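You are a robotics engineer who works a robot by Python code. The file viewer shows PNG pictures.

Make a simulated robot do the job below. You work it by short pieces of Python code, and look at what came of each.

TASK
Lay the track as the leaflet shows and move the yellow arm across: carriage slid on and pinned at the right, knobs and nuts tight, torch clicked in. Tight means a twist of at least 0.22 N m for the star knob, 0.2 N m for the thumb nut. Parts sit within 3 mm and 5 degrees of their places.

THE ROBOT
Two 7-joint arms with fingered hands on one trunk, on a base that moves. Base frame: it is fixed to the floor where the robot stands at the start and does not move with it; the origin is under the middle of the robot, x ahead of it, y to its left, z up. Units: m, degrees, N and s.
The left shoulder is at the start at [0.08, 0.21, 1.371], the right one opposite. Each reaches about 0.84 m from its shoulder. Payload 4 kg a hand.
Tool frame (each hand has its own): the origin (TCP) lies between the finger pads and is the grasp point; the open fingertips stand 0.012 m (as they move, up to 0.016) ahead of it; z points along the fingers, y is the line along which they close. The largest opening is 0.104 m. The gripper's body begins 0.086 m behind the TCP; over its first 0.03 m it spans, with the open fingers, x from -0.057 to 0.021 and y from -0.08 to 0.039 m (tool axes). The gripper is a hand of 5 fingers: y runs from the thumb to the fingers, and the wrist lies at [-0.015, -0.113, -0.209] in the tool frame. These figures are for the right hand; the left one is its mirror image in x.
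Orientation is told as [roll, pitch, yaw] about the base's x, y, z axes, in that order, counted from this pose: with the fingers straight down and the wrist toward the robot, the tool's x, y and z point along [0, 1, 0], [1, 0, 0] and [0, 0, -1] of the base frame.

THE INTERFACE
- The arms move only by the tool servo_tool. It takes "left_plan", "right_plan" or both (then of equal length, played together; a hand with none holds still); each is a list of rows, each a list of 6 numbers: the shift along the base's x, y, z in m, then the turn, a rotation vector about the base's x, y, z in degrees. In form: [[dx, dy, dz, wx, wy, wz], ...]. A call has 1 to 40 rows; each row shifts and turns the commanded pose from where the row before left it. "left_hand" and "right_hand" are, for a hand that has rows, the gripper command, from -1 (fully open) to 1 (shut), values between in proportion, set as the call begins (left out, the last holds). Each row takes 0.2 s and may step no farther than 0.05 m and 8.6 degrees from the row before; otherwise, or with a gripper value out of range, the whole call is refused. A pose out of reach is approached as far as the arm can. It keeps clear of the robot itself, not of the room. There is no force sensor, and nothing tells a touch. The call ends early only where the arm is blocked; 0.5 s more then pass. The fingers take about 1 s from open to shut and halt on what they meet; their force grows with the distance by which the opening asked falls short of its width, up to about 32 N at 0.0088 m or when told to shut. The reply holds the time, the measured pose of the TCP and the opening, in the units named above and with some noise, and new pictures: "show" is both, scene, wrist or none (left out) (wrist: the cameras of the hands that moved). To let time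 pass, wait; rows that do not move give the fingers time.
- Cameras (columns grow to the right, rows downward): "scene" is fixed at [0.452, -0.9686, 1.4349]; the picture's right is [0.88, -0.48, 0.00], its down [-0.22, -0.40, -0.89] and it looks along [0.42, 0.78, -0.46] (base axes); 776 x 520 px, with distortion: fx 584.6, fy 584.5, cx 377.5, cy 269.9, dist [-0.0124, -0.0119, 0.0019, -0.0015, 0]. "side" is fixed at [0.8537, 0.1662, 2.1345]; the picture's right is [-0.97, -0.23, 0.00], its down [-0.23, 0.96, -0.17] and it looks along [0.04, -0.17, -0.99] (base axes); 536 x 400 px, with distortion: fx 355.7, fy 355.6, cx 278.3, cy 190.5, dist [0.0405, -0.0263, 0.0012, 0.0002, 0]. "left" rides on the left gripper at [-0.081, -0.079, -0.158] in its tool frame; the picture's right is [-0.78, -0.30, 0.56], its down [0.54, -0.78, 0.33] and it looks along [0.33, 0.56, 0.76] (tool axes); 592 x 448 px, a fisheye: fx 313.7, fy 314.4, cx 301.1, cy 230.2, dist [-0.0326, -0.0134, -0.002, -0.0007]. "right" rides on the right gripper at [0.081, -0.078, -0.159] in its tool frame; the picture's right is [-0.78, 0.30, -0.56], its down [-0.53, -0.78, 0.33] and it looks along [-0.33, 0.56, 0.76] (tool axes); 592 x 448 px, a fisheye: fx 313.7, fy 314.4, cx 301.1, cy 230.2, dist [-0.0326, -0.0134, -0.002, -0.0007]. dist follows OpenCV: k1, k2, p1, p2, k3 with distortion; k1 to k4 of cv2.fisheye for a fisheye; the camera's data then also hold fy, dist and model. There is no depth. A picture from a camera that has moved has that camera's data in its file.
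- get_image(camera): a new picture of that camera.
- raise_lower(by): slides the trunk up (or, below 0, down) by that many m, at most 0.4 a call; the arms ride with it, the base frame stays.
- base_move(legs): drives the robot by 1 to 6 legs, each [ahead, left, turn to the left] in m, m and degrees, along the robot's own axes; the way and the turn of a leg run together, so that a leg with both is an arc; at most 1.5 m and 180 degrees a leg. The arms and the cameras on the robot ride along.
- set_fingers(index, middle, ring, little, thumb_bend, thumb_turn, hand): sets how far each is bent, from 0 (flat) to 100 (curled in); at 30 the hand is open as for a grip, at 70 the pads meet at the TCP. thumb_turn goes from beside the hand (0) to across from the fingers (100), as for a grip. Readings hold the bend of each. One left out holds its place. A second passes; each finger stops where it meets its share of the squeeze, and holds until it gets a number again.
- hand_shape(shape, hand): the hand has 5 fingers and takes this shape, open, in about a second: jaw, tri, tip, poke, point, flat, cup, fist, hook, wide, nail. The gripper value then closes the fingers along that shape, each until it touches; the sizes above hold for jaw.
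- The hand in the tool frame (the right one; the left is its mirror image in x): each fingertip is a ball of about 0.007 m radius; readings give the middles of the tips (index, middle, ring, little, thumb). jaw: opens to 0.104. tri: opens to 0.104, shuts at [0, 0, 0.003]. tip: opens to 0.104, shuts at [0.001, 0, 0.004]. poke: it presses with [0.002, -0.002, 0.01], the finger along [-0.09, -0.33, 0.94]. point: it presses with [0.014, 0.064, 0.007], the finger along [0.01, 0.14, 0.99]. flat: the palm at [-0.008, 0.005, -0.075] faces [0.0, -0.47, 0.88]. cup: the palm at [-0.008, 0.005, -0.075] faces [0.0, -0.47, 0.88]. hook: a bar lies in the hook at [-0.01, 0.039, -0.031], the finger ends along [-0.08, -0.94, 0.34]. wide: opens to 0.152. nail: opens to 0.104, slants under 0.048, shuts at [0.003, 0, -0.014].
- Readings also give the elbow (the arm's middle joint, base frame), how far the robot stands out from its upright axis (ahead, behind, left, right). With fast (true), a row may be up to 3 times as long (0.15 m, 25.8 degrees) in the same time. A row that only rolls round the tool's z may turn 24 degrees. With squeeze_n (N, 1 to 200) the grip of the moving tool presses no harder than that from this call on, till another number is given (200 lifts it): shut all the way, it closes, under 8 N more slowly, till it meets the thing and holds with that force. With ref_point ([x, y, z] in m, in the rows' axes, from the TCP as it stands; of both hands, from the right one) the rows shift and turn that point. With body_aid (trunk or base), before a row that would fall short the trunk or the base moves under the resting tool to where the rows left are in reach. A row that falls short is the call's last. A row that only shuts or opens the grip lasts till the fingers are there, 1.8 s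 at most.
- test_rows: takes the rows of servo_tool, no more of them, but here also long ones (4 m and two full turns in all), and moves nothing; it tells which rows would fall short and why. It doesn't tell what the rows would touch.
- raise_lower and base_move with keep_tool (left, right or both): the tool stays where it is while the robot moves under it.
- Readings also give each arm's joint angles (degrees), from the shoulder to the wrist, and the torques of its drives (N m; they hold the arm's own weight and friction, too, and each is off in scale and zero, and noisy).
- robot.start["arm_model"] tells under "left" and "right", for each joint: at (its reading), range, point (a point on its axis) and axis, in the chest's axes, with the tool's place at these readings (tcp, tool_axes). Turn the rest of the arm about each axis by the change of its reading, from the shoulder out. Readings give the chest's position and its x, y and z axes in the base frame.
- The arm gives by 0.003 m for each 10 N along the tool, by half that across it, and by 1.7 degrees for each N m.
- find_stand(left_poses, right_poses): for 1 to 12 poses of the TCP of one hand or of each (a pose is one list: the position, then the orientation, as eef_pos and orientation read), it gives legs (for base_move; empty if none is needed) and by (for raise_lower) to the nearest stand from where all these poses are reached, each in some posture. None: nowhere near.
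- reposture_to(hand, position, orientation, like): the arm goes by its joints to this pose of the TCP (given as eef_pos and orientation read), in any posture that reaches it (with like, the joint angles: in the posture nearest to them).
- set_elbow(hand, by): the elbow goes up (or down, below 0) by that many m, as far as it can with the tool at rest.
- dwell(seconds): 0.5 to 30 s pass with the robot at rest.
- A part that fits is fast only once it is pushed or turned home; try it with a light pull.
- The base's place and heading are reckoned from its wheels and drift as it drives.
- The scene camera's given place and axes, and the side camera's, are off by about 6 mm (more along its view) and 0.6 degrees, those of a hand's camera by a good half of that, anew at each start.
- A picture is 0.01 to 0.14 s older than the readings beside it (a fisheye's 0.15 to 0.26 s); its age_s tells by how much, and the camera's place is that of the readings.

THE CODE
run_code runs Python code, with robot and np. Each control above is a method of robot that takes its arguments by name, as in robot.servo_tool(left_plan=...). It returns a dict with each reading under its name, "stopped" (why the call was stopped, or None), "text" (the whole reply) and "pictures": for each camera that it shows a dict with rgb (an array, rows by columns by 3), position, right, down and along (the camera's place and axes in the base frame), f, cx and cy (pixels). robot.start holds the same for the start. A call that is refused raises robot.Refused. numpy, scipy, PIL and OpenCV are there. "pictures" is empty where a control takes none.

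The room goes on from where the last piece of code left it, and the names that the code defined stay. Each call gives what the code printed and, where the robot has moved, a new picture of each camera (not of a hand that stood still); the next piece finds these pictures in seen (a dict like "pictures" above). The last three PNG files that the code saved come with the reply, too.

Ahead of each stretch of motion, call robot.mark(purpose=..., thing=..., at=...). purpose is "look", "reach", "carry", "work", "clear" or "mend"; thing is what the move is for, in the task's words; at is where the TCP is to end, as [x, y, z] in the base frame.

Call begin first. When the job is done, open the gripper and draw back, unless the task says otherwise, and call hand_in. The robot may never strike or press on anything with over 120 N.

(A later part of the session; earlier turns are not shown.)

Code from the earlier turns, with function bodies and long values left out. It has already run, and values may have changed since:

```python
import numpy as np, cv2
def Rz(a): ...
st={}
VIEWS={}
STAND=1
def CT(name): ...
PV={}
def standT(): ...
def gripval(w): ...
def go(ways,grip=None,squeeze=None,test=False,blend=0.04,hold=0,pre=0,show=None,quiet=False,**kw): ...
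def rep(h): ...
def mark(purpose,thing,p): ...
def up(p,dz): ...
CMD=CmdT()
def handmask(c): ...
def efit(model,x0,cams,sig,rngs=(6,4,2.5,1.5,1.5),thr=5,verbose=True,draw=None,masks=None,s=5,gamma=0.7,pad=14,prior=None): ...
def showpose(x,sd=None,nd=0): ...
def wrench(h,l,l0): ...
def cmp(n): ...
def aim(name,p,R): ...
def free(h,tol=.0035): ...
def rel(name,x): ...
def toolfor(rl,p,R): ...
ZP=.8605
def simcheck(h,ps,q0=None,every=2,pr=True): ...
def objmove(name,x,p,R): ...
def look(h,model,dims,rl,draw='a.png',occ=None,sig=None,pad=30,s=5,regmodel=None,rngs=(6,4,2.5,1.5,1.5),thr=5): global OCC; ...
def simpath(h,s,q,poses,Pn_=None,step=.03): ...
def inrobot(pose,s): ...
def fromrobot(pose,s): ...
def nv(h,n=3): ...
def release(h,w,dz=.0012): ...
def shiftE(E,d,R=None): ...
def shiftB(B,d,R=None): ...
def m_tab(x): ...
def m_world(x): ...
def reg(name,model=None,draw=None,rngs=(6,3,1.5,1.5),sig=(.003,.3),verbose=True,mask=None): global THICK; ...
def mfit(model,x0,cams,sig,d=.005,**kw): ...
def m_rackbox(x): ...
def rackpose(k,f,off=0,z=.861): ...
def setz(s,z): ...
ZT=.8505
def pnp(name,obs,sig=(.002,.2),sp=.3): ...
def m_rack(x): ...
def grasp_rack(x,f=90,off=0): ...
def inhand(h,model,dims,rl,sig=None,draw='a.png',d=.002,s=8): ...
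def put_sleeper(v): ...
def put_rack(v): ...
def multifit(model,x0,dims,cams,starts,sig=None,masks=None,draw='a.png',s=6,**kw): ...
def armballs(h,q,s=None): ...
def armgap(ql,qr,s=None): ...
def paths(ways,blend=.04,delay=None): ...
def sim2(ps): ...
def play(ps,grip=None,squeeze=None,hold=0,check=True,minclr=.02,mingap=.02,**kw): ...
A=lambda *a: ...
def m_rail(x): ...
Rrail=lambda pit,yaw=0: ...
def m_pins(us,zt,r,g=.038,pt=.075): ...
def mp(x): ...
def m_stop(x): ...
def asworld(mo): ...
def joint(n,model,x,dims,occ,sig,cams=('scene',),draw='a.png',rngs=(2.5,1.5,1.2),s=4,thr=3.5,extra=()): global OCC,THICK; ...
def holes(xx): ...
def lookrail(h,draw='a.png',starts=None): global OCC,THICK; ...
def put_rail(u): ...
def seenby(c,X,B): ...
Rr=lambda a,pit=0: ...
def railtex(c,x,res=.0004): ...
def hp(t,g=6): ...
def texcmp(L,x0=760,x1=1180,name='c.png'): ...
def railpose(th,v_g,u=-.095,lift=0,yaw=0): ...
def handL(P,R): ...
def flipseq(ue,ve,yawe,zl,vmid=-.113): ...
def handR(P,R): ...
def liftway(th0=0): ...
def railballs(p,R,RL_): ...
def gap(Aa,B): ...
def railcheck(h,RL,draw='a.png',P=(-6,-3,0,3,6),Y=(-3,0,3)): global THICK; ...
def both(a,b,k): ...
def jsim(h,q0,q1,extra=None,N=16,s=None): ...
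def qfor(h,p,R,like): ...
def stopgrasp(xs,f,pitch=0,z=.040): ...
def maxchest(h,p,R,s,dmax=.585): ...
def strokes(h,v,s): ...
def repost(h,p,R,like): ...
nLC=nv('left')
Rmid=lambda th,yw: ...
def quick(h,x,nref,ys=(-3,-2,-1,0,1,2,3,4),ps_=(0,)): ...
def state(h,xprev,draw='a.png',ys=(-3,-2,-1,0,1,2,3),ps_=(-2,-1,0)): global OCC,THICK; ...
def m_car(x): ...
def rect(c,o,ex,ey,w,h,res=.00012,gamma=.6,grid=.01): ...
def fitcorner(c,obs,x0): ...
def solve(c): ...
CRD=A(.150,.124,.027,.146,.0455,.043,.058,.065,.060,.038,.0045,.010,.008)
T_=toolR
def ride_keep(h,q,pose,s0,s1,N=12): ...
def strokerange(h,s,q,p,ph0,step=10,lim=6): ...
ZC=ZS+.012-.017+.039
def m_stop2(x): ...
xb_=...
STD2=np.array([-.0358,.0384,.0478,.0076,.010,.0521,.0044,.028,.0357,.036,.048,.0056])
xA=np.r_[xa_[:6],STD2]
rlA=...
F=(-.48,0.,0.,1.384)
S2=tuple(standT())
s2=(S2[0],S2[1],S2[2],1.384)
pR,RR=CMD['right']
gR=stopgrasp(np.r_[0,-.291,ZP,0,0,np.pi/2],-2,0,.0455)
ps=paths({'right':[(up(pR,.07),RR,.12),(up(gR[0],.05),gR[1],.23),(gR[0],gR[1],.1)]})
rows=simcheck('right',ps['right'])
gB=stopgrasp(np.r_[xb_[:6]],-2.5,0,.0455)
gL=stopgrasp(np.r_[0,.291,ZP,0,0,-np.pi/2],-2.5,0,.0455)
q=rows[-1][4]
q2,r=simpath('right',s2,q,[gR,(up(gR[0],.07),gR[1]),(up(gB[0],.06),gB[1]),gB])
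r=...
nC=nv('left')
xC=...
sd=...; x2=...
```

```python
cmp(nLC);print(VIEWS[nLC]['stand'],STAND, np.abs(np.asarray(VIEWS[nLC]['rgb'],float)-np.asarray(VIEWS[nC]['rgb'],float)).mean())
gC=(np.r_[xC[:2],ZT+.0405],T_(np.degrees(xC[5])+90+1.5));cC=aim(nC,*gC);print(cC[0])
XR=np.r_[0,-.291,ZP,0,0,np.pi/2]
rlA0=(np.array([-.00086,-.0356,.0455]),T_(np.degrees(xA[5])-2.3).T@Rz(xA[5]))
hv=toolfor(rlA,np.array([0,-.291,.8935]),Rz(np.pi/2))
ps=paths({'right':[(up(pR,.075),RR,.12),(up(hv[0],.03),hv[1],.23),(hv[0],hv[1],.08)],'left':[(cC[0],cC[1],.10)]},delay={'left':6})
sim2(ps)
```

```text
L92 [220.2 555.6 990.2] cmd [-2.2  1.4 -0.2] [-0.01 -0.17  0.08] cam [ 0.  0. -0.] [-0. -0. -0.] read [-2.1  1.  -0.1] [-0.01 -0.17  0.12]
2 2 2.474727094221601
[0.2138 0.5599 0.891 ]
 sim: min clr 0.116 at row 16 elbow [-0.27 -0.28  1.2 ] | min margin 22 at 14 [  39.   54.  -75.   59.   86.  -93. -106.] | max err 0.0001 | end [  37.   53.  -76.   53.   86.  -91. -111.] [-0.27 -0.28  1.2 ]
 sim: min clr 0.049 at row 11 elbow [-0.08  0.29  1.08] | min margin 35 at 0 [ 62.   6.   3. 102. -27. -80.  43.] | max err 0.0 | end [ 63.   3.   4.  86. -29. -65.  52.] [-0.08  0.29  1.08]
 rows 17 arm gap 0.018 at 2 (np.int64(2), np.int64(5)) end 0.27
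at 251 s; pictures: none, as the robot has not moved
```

```python
ps=paths({'right':[(up(pR,.025),RR,.10),(pR+[-.035,-.09,.072],RR,.2),(up(hv[0],.03),hv[1],.23),(hv[0],hv[1],.08)],'left':[(cC[0],cC[1],.08)]},delay={'left':7})
mark('carry','right end stop',hv[0])
play(ps,hold=2)
THICK=.006
n,x=look('right',m_stop2,STD2,rlA,thr=3.5,s=6)
print('left free',free('left'))
```

```text
sim: min clr 0.116 at row 15 elbow [-0.27 -0.28  1.2 ] | min margin 23 at 13 [  39.   55.  -77.   59.   88.  -92. -105.] | max err 0.0001 | end [  37.   54.  -78.   53.   87.  -90. -111.] [-0.27 -0.28  1.2 ]
 sim: min clr 0.049 at row 13 elbow [-0.08  0.29  1.08] | min margin 35 at 0 [ 62.   6.   3. 102. -27. -80.  43.] | max err 0.0 | end [ 63.   3.   4.  86. -29. -65.  52.] [-0.08  0.29  1.08]
 rows 16 arm gap 0.027 at 1 (np.int64(2), np.int64(5)) end 0.27
right t 255.6 p [  -0.5 -253.2  936.6] err mm [-1.5  1.1 -1.3] deg [ 0.01  0.02 -0.16] w 0.0121 elbow [-0.27 -0.28  1.2 ] q [38.3, 53.2, -78.1, 54.8, 86.6, -90.2, -109.9] cz 1.384
left t 255.6 p [214.5 560.  892.4] err mm [0.8 0.1 1.4] deg [ 0.21 -0.12 -0.01] w 0.0663 elbow [-0.08  0.29  1.08] q [62.8, 3.3, 4.3, 86.1, -28.7, -64.2, 52.3] cz 1.384
n 1146 of 1161 mad 0.15 inl 0.9
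R109 [   0.3 -255.4  936.1] cmd [0.7 1.  1.8] [-0.21 -0.29  0.17] cam [-1.6  2.5  0.9] [-0.17 -0.2   0.06] read [-0.8  2.1  0.5] [-0.2  -0.27  0.  ]
n 164 of 172 mad 0.17 inl 0.88
pos [  -1.01 -292.27  892.08] rpy [ 1.95 -0.29 92.97] dims [] sd [0.14 0.11 0.36] [0.29 0.28 0.16]
 slip mm [-0.1 -0.4 -0.5] deg [ 0.1  1.6 -3.2] torq [-0.86, 13.44, 3.59, 2.97, 0.72, -0.32, 0.08]
left free True
at 256 s; pictures: scene, right, left, side, a.png
```

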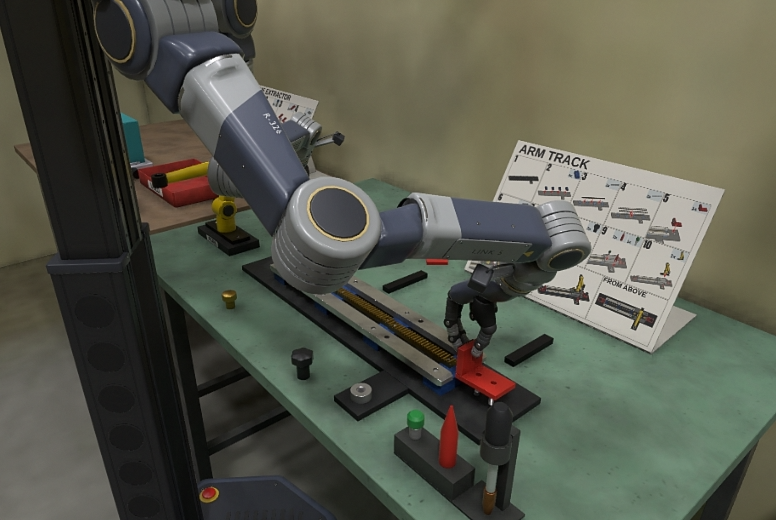

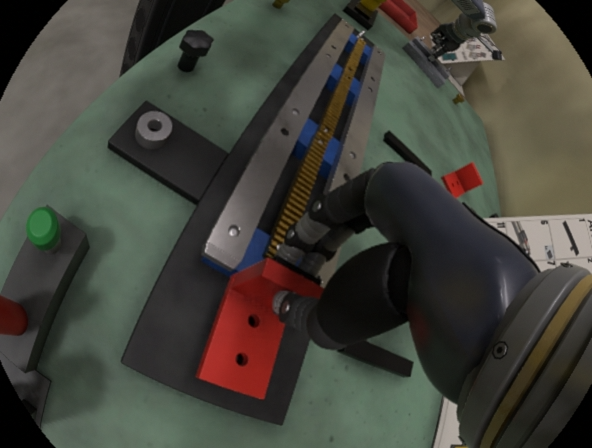

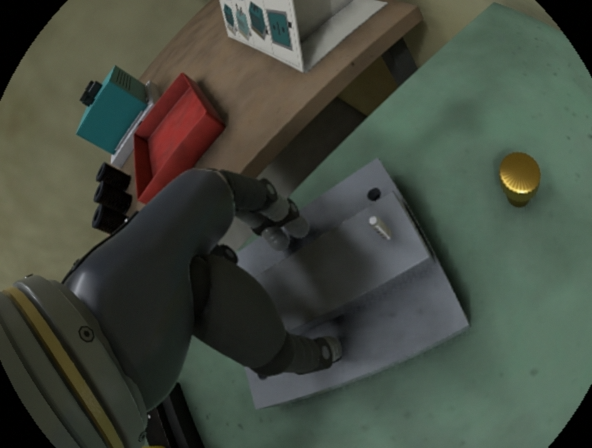

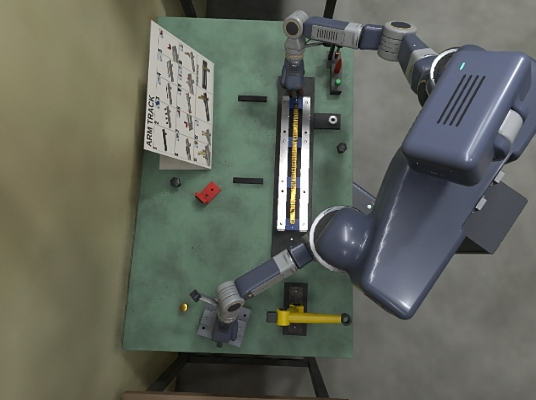

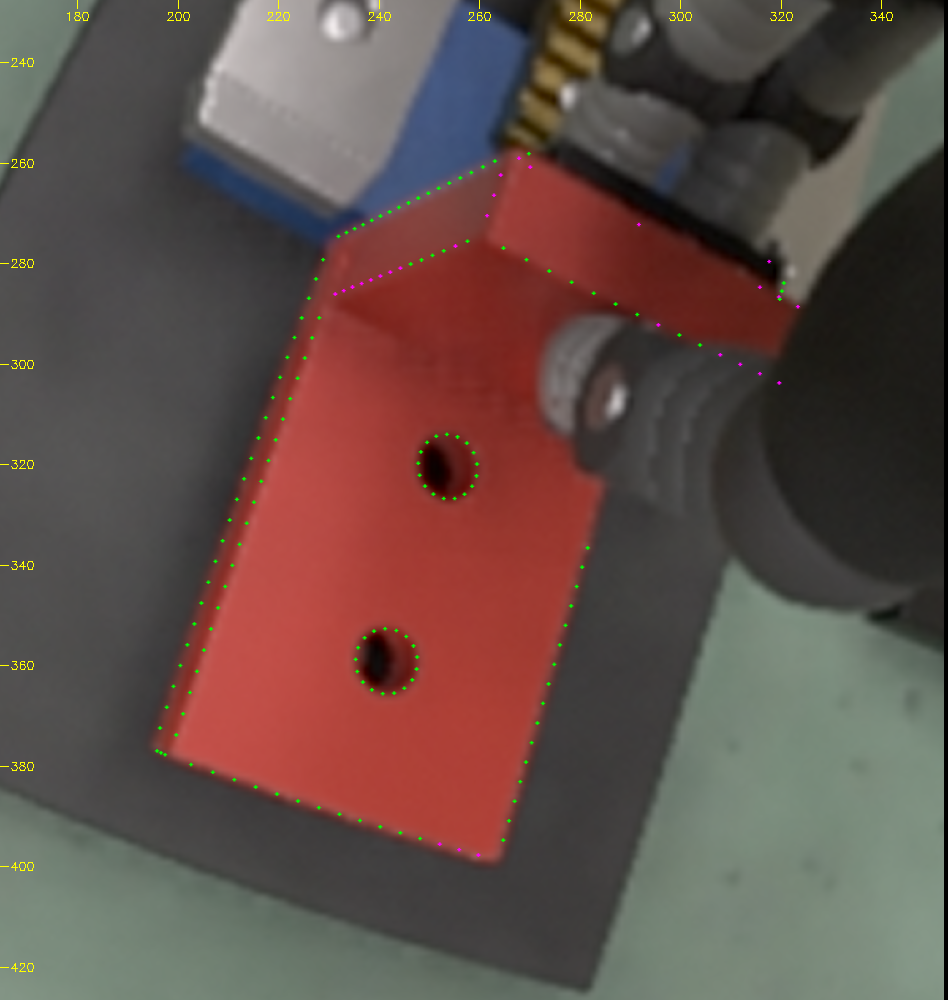

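```python
x=joint(n,m_stop2,x,STD2,None,[.002]*3+[.03]*3,s=5);print(st['right_fingertips'])
rlA=rel(n,x);nR=n;xR=x
m=nv('left');THICK=.012;cmp(m)
xc,sd=efit(m_car,np.r_[xC[:6],CRD],[CT(m)],[.003,.003,.003,.01,.01,.03]+[0]*13,rngs=(6,4,3,2,1.5),draw='b.png',s=4,thr=3,masks=[handmask(CT(m))]);showpose(xc[:6],sd);print(rel(m,xc)[0]*1000)
x2,sd=efit(m_car,xc,[CT(m),CT(nC)],[.003,.003,.003,0,0,.03]+[.002]*13,rngs=(3,2,1.5),draw='c.png',s=3,thr=3,masks=[handmask(CT(m)),handmask(CT(nC))],cadj=(.0015,.1));print((x2*1000).round(1),(sd*1000).round(2),LASTADJ);THICK=.022
```

```text
n 2282 of 2364 mad 0.13 inl 0.94
 adj [[-0.2, 0.1, 0.07, -0.02, -0.04, -0.0], [3.28, -0.55, -0.83, 0.08, 0.15, 0.06]]
pos [  -1.42 -292.5   892.99] rpy [ 2.78  1.23 92.49] dims [] sd [0.12 0.12 0.21] [0.21 0.35 0.18]
[[0.0095, 0.0121, 0.0036], [-0.0079, 0.012, 0.0036], [-0.0239, -0.0036, -0.0649], [-0.0375, -0.0047, -0.0697], [-0.0003, -0.0148, 0.0018]]
L110 [215.2 559.4 892.1] cmd [-1.5  0.5 -1.1] [-0.22  0.09 -0.06] cam [0. 0. 0.] [-0. -0.  0.] read [-0.7  0.5  0.3] [-0.01 -0.03 -0.07]
n 210 of 240 mad 0.21 inl 0.84
pos [216.28 559.33 851.49] rpy [  0.32   0.11 -14.02] dims [] sd [0.1  0.09 0.14] [0.1  0.12 0.07]
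[-0.9265 -0.0629 40.5953]
n 434 of 467 mad 0.25 inl 0.75
[ 215.8  559.6  851.6    5.6    1.9 -242.5  149.6  123.1   26.5  146.2   44.8   41.7   58.    65.    60.2   37.7    4.5   10.     8. ] [1.1  1.17 1.81 0.   0.   1.66 0.98 0.83 1.23 1.33 0.33 1.14 0.42 2.   0.41 0.3  0.09 2.   2.  ] [[-0.0003  0.0009 -0.0014 -0.0003  0.0015 -0.0001]
 [ 0.0004 -0.001   0.0013 -0.0014 -0.0006  0.0001]]
at 256 s; pictures: a.png, b.png, c.png
```

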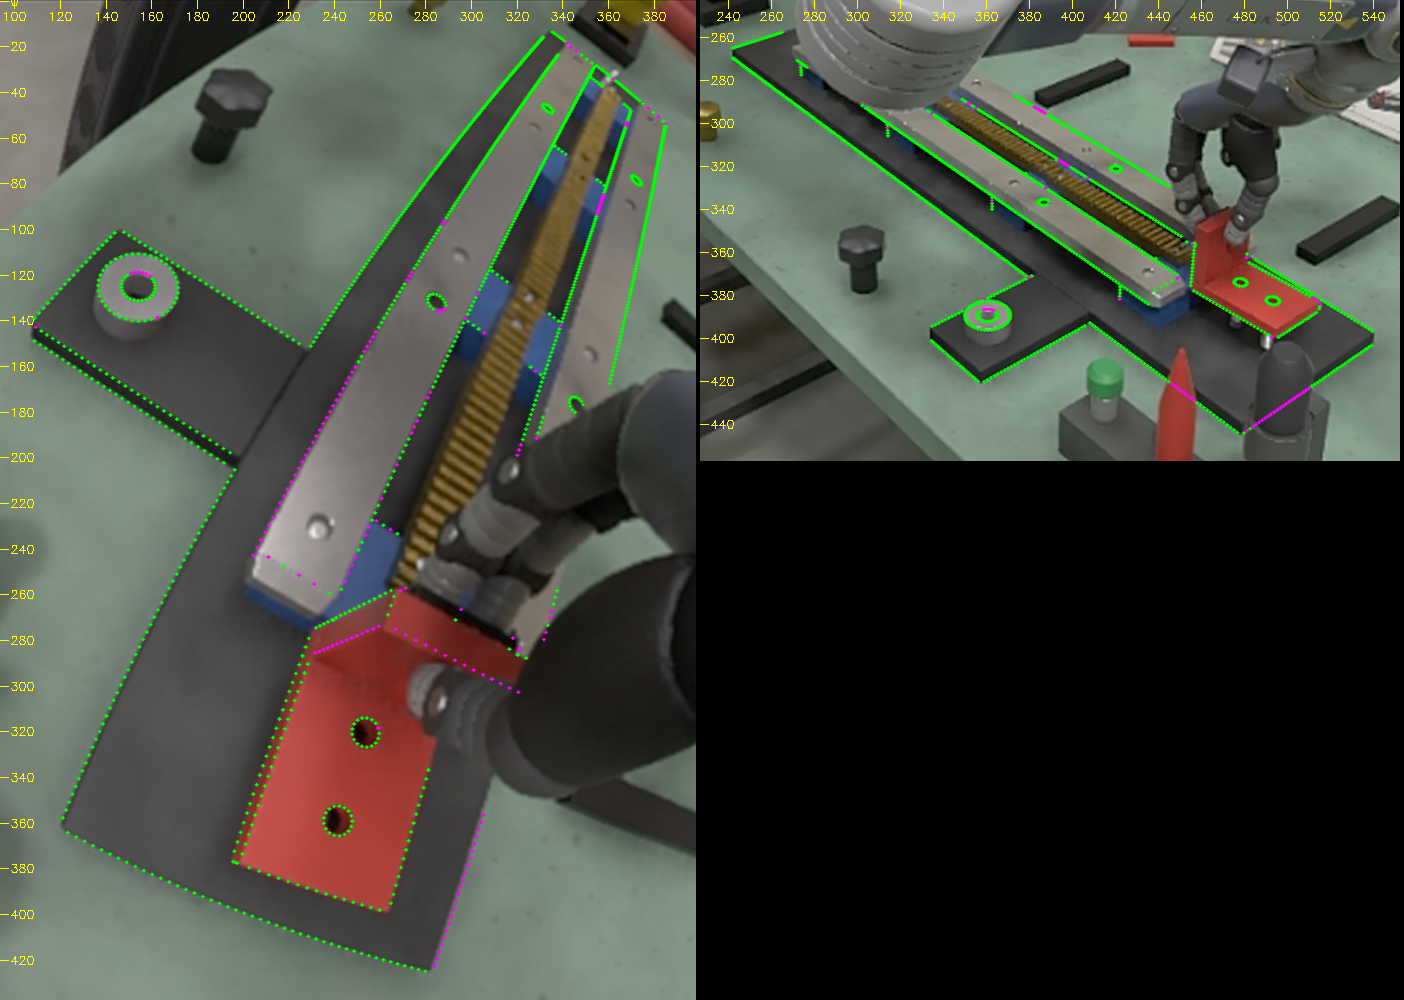

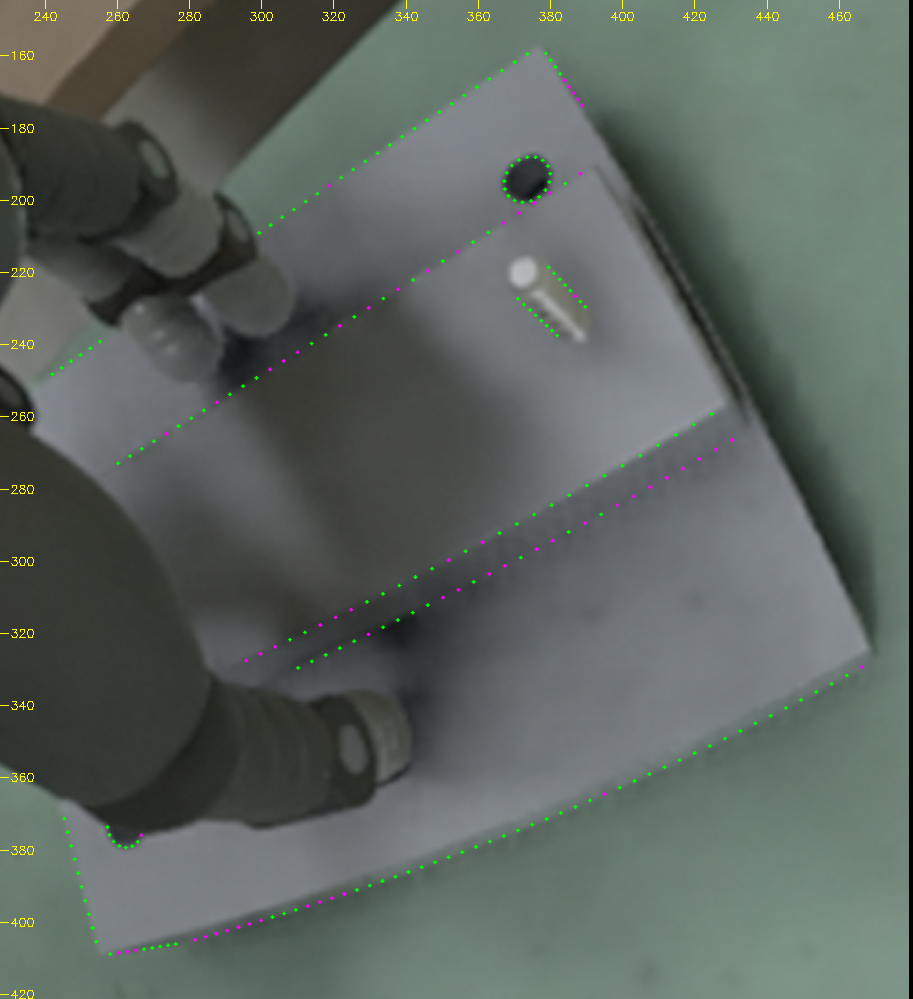

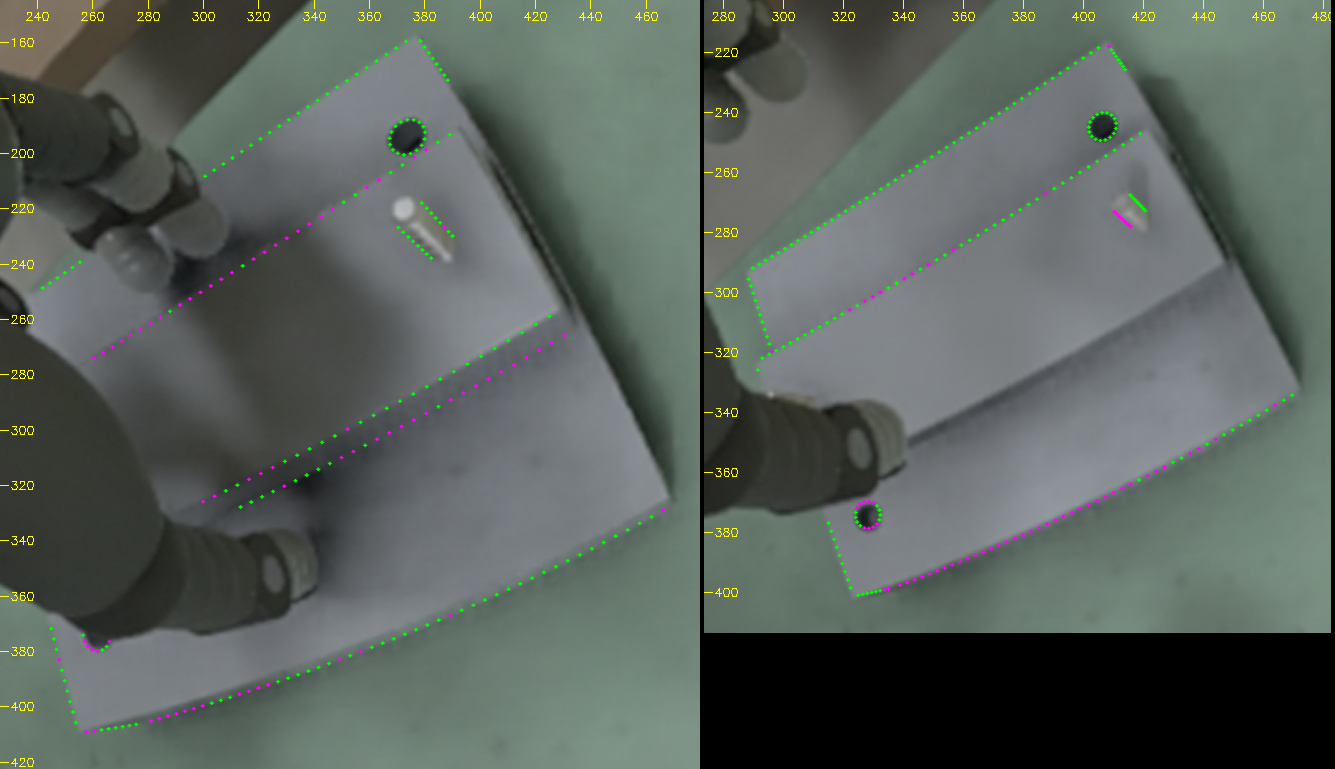

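```python
xm=xR.copy();xm[:6]=np.r_[-.0013,-.2924,.8927,np.radians([2.5,.7,92.7])]
c1=objmove(nR,xm,np.array([-.0002,-.2912,.888]),Rz(np.pi/2));c2=(up(c1[0],-.010),c1[1])
mark('carry','right end stop',c2[0])
pL,RL_=CMD['left']
play(paths({'right':[(c1[0],c1[1],.02),(c2[0],c2[1],.025)],'left':[(up(pL,-.0013),RL_,.02)]},blend=.003),hold=2,check=False)
THICK=.006
n,x=look('right',m_stop2,STD2,rlA,thr=3.5,s=6);x=joint(n,m_stop2,x,STD2,None,[.002]*3+[.03]*3,s=5,draw='b.png')
```

```text
right t 257.5 p [   0.8 -253.8  922.8] err mm [-1.1  0.  -1. ] deg [ 0.23  0.14 -0.03] w 0.012 elbow [-0.28 -0.28  1.19] q [39.7, 51.0, -77.3, 54.1, 86.2, -87.5, -111.5] cz 1.384
left t 257.5 p [214.3 560.1 890.4] err mm [0.5 0.2 0.7] deg [ 0.21 -0.12 -0.01] w 0.0663 elbow [-0.08  0.29  1.08] q [62.7, 3.3, 4.3, 85.9, -28.8, -63.9, 52.5] cz 1.384
n 1147 of 1184 mad 0.18 inl 0.9
R111 [   2.7 -254.8  922.3] cmd [-0.8  1.1  1.5] [-0.34 -0.4   0.08] cam [-2.5  2.9  2.4] [-0.13 -0.28  0.11] read [-1.9  1.1  0.5] [-0.11 -0.26  0.06]
n 160 of 173 mad 0.19 inl 0.87
pos [  -0.23 -291.05  877.68] rpy [-0.22 -1.26 88.26] dims [] sd [0.15 0.11 0.35] [0.29 0.32 0.18]
 slip mm [1.4 0.1 0.7] deg [-1.7 -0.6  1.6] torq [-0.46, 13.52, 3.43, 3.58, 0.75, -0.38, 0.08]
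n 2190 of 2305 mad 0.14 inl 0.94
 adj [[-0.01, 0.03, 0.01, -0.0, -0.0, -0.0], [2.7, 0.16, -0.79, 0.03, 0.11, 0.03]]
pos [  -0.52 -291.24  878.2 ] rpy [ 0.37  0.02 87.8 ] dims [] sd [0.13 0.12 0.22] [0.21 0.37 0.2 ]
at 258 s; pictures: scene, right, side, a.png, b.png
```

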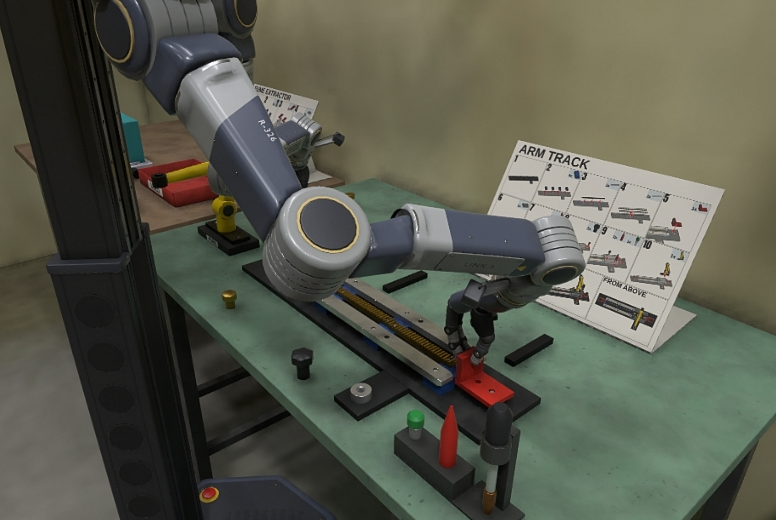

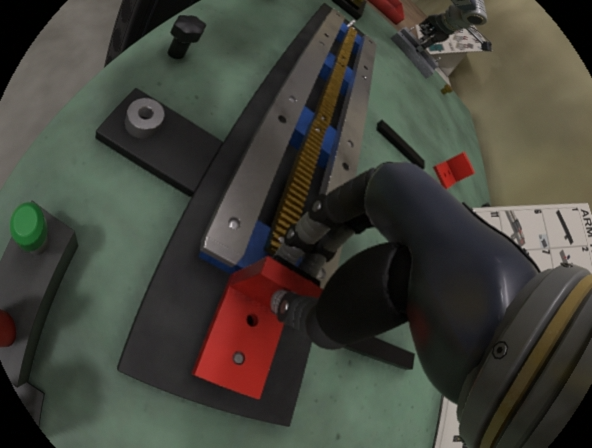

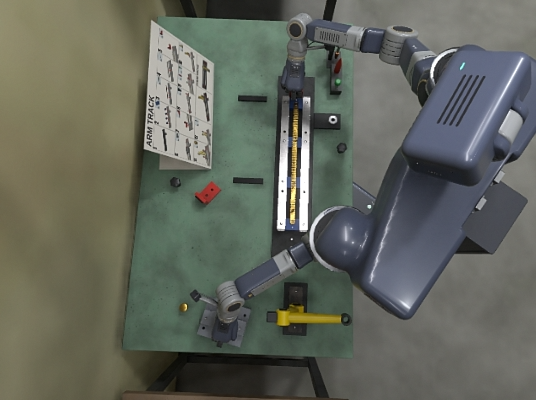

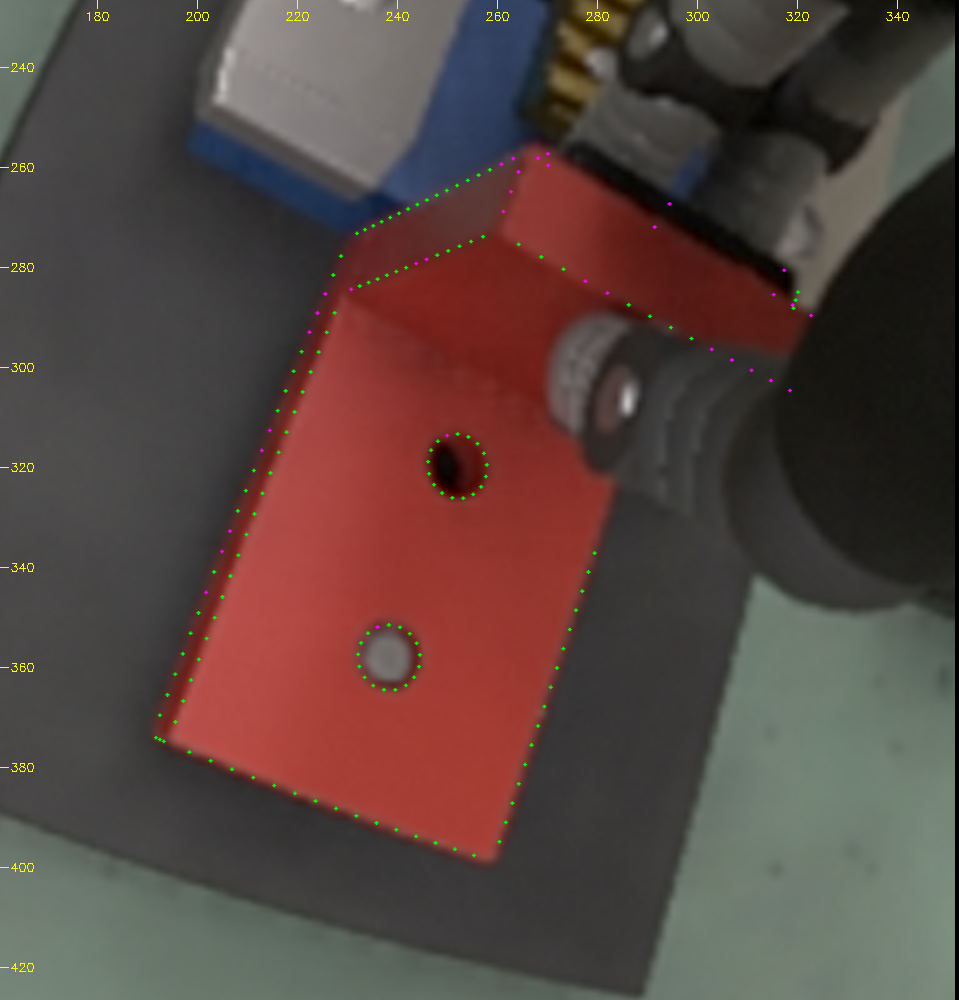

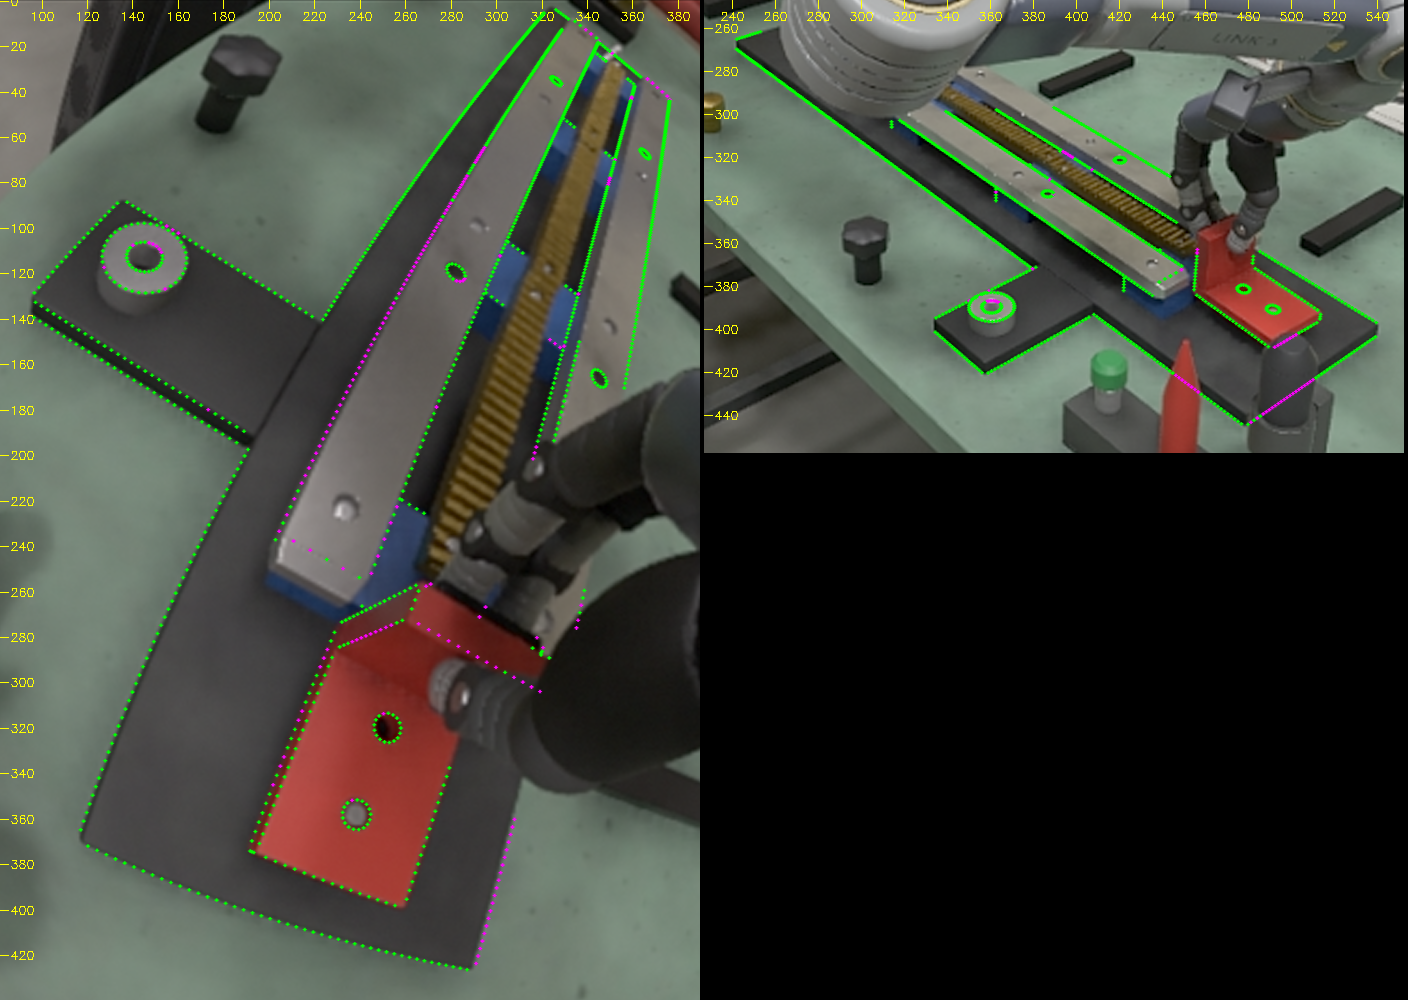

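```python
rlA=rel(n,x);xm=x.copy();xm[:6]=np.r_[-.0004,-.2911,.878,np.radians([.2,-.4,88.0])]
c1=objmove(n,xm,np.array([-.0003,-.2911,.872]),Rz(np.radians(89.3)));c2=(up(c1[0],ZP-.872-.0008),c1[1])
mark('carry','right end stop',c2[0]);L0=dict(st)
play(paths({'right':[(c1[0],c1[1],.025),(c2[0],c2[1],.025)]},blend=.003),hold=2,check=False)
THICK=.006
n,x=look('right',m_stop2,STD2,rlA,thr=3.5,s=6);x=joint(n,m_stop2,x,STD2,None,[.002]*3+[.03]*3,s=5,draw='b.png');print(wrench('right',st,L0)[0])
```

```text
right t 259.0 p [   0.8 -252.3  906.7] err mm [-0.3  1.1  1.5] deg [ 0.31  0.06 -0.22] w 0.0123 elbow [-0.27 -0.27  1.19] q [38.4, 49.9, -77.3, 51.2, 85.5, -86.2, -114.5] cz 1.3856
n 1159 of 1190 mad 0.18 inl 0.87
R112 [   2.1 -254.1  906.1] cmd [-1.   0.7 -0.9] [-0.48 -0.3   0.37] cam [-1.6  0.9  2.9] [-0.12 -0.26  0.03] read [-1.3  1.7  0.6] [-0.17 -0.24  0.15]
n 165 of 173 mad 0.3 inl 0.79
pos [  -0.1  -290.73  861.91] rpy [-0.47 -0.81 89.28] dims [] sd [0.16 0.12 0.35] [0.28 0.3  0.19]
 slip mm [-0.2  0.   0.3] deg [-1.1 -0.5 -0.4] torq [-1.0, 12.03, 2.13, 2.47, 0.37, 0.01, 0.01]
n 2174 of 2292 mad 0.15 inl 0.92
 adj [[0.06, 0.0, 0.04, -0.0, 0.01, 0.0], [2.62, 0.23, -1.03, 0.04, 0.1, 0.03]]
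pos [  -0.37 -290.82  862.57] rpy [-0.16 -0.74 89.29] dims [] sd [0.15 0.13 0.26] [0.28 0.32 0.2 ]
[-2.6928  0.6022  7.2921]
at 259 s; pictures: scene, right, side, a.png, b.png
```

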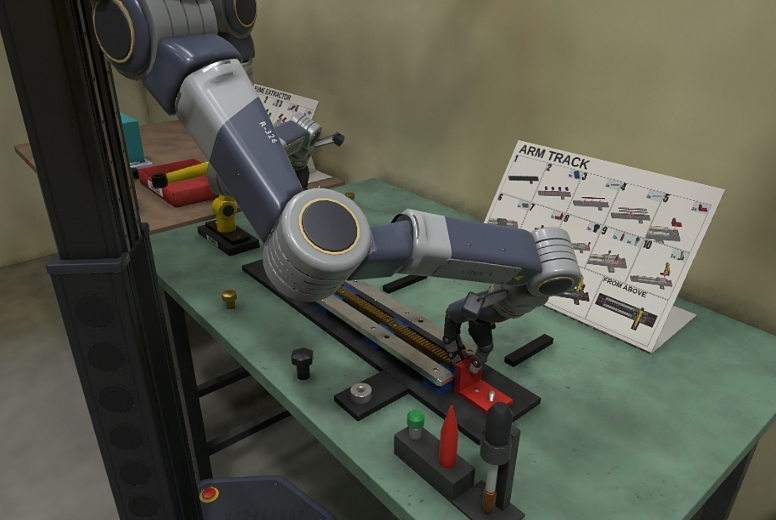

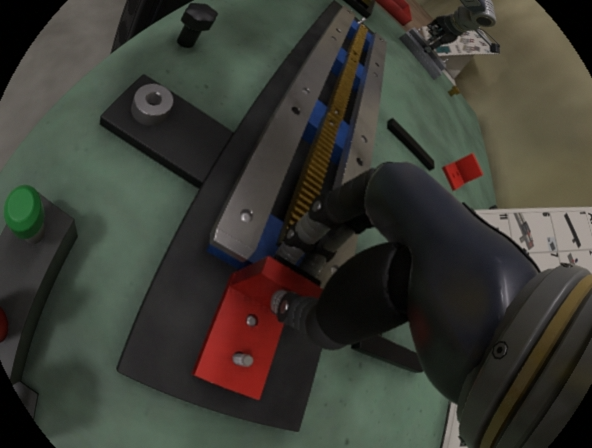

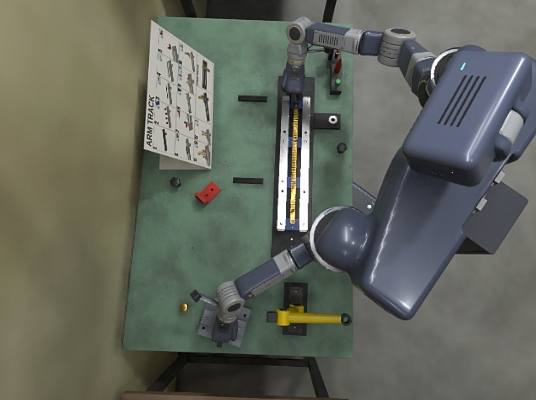

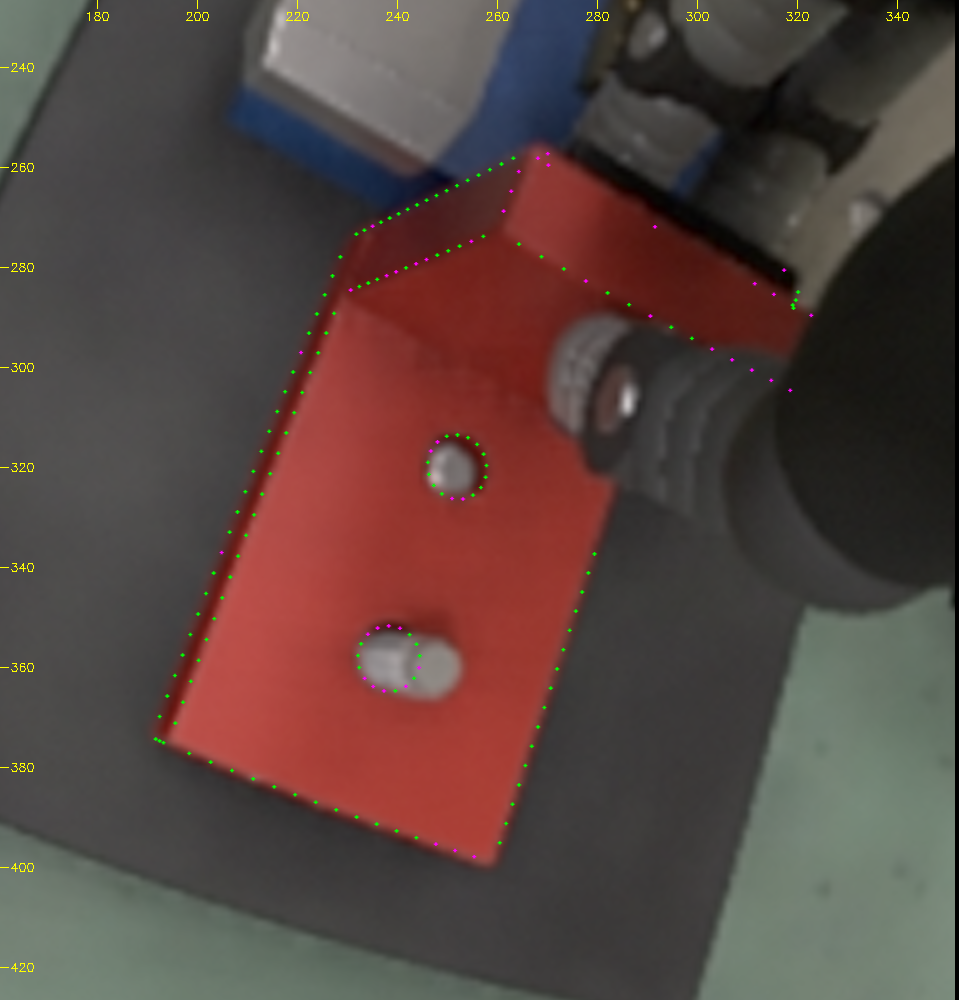

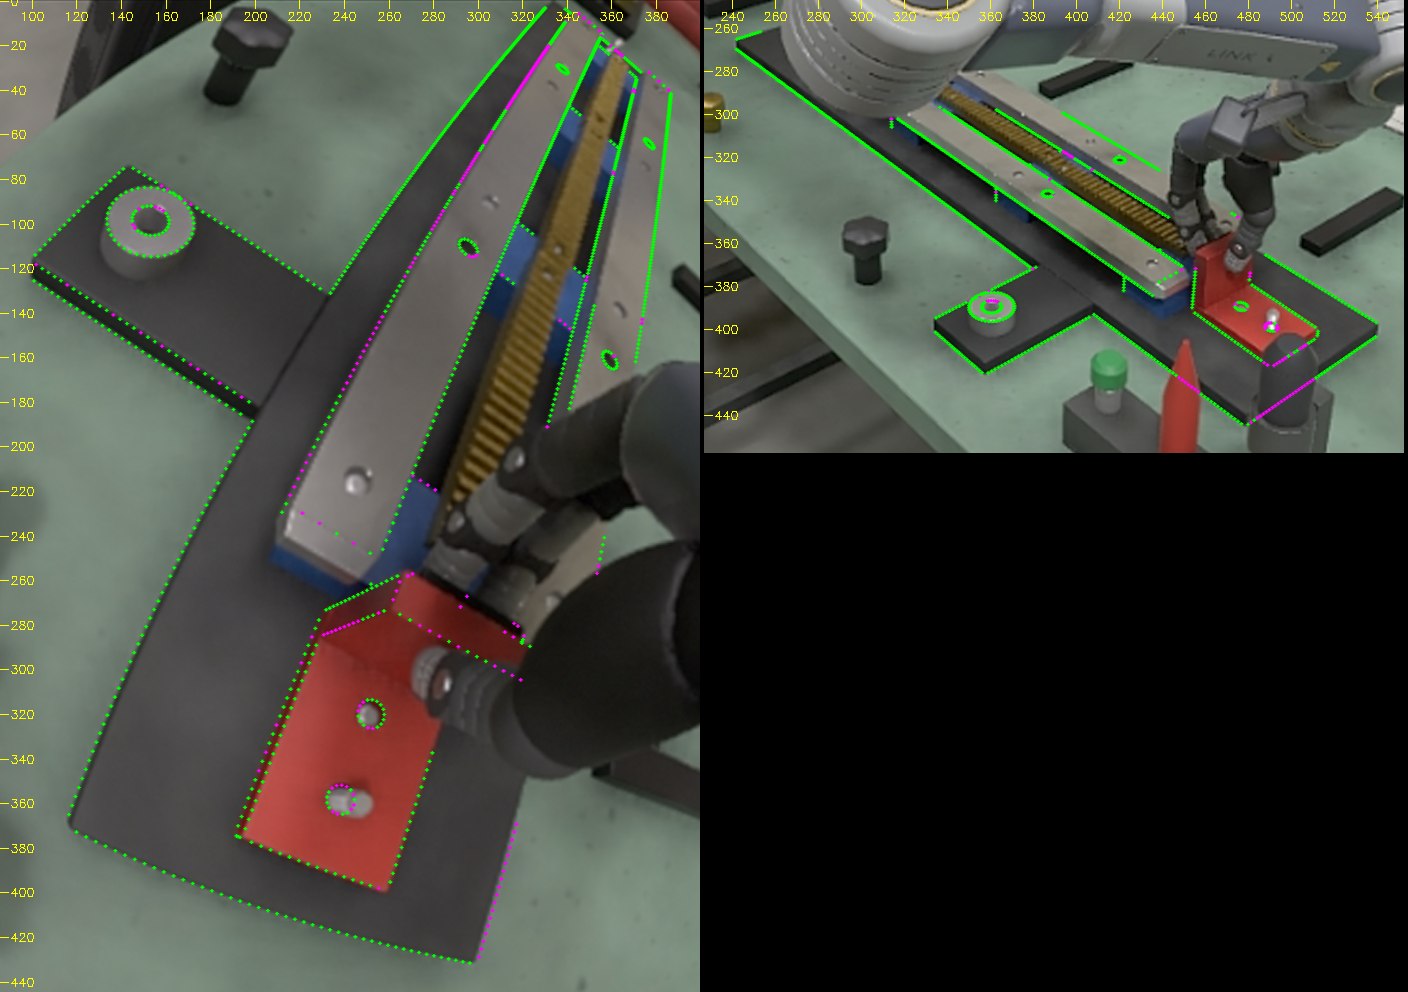

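```python
mark('clear','right end stop',CMD['right'][0])
pR,RR=CMD['right'];pL,RL_=CMD['left']
go({'right':[(up(pR,.0015),RR,.02)],'left':[(pL+[0,0,1e-4],RL_,.02)]},grip={'right':gripval(.030),'left':gripval(.0375)},squeeze=200,hold=4,quiet=True)
rep('right');rep('left');print(st['left_fingertips'],st['right_fingertips']);LC0=dict(st)
THICK=.006
n=nv('right');x=joint(n,m_stop2,np.r_[0,-.291,ZP,0,0,np.pi/2],STD2,None,[.002]*3+[.03]*3,s=5,draw='b.png',rngs=(5,3,2,1.5,1.2))
m=nv('left');THICK=.012
xc,sd=efit(m_car,np.r_[xc[:6],CRD],[CT(m)],[.003,.003,.003,.01,.01,.03]+[0]*13,rngs=(6,4,3,2,1.5),draw='a.png',s=4,thr=3,masks=[handmask(CT(m))]);showpose(xc[:6],sd);rlC=rel(m,xc);print(rlC[0]*1000)
pR,RR=CMD['right'];pL,RL_=CMD['left']
for tgt in [((0.0,.345,.965),1.5),((0.03,.34,.97),20)]:
    rp=fromrobot(inrobot((np.array(tgt[0]),T_(tgt[1])),F),s2);print(rp[0].round(3))
    ps=paths({'left':[(up(pL,.075),RL_,.1),(rp[0],rp[1],.2)],'right':[(up(pR,.06),RR,.15),(np.array([-.03,-.40,1.05]),T_(50),.2)]})
    sim2(ps);q=simcheck('left',ps['left'])[-1][4]
    q2,r=simpath('left',F,q,[(np.array(tgt[0]),T_(tgt[1])),(np.array([0,.335,ZC]),T_(1.5)),(np.array([0,-.17,ZC]),T_(1.5))]);print('   at F',q2.round(),r)
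    print('   ride',[fromrobot(inrobot(rp,s2),np.array(s2)*(1-t)+np.array(F)*t)[0][:2].round(3).tolist() for t in(.25,.5,.75)])
```

```text
right t 260.5 p [  -0.5 -253.9  905.6] err mm [-1.6 -0.5 -1.1] deg [ 0.31 -0.04 -0.32] w 0.0299 elbow [-0.28 -0.27  1.19] q [38.6, 49.9, -77.3, 51.3, 85.4, -86.2, -114.5] cz 1.3847
left t 260.5 p [214.  560.2 891.5] err mm [0.2 0.3 1.7] deg [ 0.21 -0.12 -0.01] w 0.037 elbow [-0.08  0.29  1.08] q [62.7, 3.3, 4.3, 85.9, -28.7, -64.0, 52.4] cz 1.3847
[[-0.0078, 0.0274, 0.0042], [0.0083, 0.0274, 0.0038], [0.0256, -0.0081, -0.0613], [0.0358, -0.0081, -0.0678], [-0.0001, -0.0274, 0.003]] [[0.0087, 0.0219, 0.0037], [-0.0092, 0.0227, 0.0042], [-0.0253, -0.007, -0.0569], [-0.0372, -0.008, -0.0628], [0.0, -0.0229, 0.0035]]
n 2180 of 2305 mad 0.15 inl 0.91
 adj [[1.97, -0.47, -1.58, 0.17, 0.31, 0.02], [2.57, 0.18, -1.05, 0.04, 0.1, 0.03]]
pos [  -0.63 -290.91  862.2 ] rpy [ 0.19 -0.21 88.62] dims [] sd [0.14 0.11 0.25] [0.21 0.29 0.19]
n 186 of 209 mad 0.16 inl 0.89
pos [215.27 560.16 852.04] rpy [  0.47   0.26 -14.01] dims [] sd [0.1  0.09 0.14] [0.1  0.12 0.07]
[-0.6359  0.8078 39.5151]
[0.325 0.178 0.965]
 sim: min clr 0.055 at row 0 elbow [-0.08  0.29  1.08] | min margin 39 at 9 [ 53.  -5.  -5. 108.  -9. -67.  15.] | max err 0.0001 | end [ 41.  11. -16.  93.  18. -69. -25.] [-0.04  0.3   1.09]
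 sim: min clr 0.1 at row 0 elbow [-0.28 -0.28  1.19] | min margin 23 at 4 [ 49.  58. -70.  58.  90. -92. -97.] | max err 0.0001 | end [ 52.  63. -66.  53.  91. -91. -90.] [-0.33 -0.31  1.24]
 rows 19 arm gap 0.27 at 0 (np.int64(0), np.int64(0)) end 0.27
 sim: min clr 0.055 at row 0 elbow [-0.08  0.29  1.08] | min margin 39 at 9 [ 53.  -5.  -5. 108.  -9. -67.  15.] | max err 0.0001 | end [ 41.  11. -16.  93.  18. -69. -25.] [-0.04  0.3   1.09]
   at F [-33.  42. -44.  48.  -8. -69.  76.] {'clr': 86, 'col': 124, 'mg': 43, 'j': 6, 'q4': 47, 'err': np.float64(0.0)}
   ride [[0.264, 0.225], [0.189, 0.27], [0.1, 0.311]]
[0.347 0.156 0.97 ]
 sim: min clr 0.055 at row 0 elbow [-0.08  0.29  1.08] | min margin 39 at 3 [ 61.   4.   3.  99. -25. -76.  43.] | max err 0.0001 | end [ 37.  14. -21.  90.   2. -67.   6.] [-0.03  0.3   1.09]
 sim: min clr 0.1 at row 0 elbow [-0.28 -0.28  1.19] | min margin 23 at 4 [ 49.  58. -70.  58.  90. -92. -97.] | max err 0.0001 | end [ 52.  63. -66.  53.  91. -91. -90.] [-0.33 -0.31  1.24]
 rows 16 arm gap 0.27 at 0 (np.int64(0), np.int64(0)) end 0.27
 sim: min clr 0.055 at row 0 elbow [-0.08  0.29  1.08] | min margin 39 at 3 [ 61.   4.   3.  99. -25. -76.  43.] | max err 0.0001 | end [ 37.  14. -21.  90.   2. -67.   6.] [-0.03  0.3   1.09]
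   at F [-33.  43. -46.  48.  -7. -69.  76.] {'clr': 86, 'col': 125, 'mg': 43, 'j': 6, 'q4': 47, 'err': np.float64(0.0)}
   ride [[0.288, 0.207], [0.216, 0.256], [0.129, 0.301]]
at 260 s; pictures: scene, right, left, side, b.png, a.png
```

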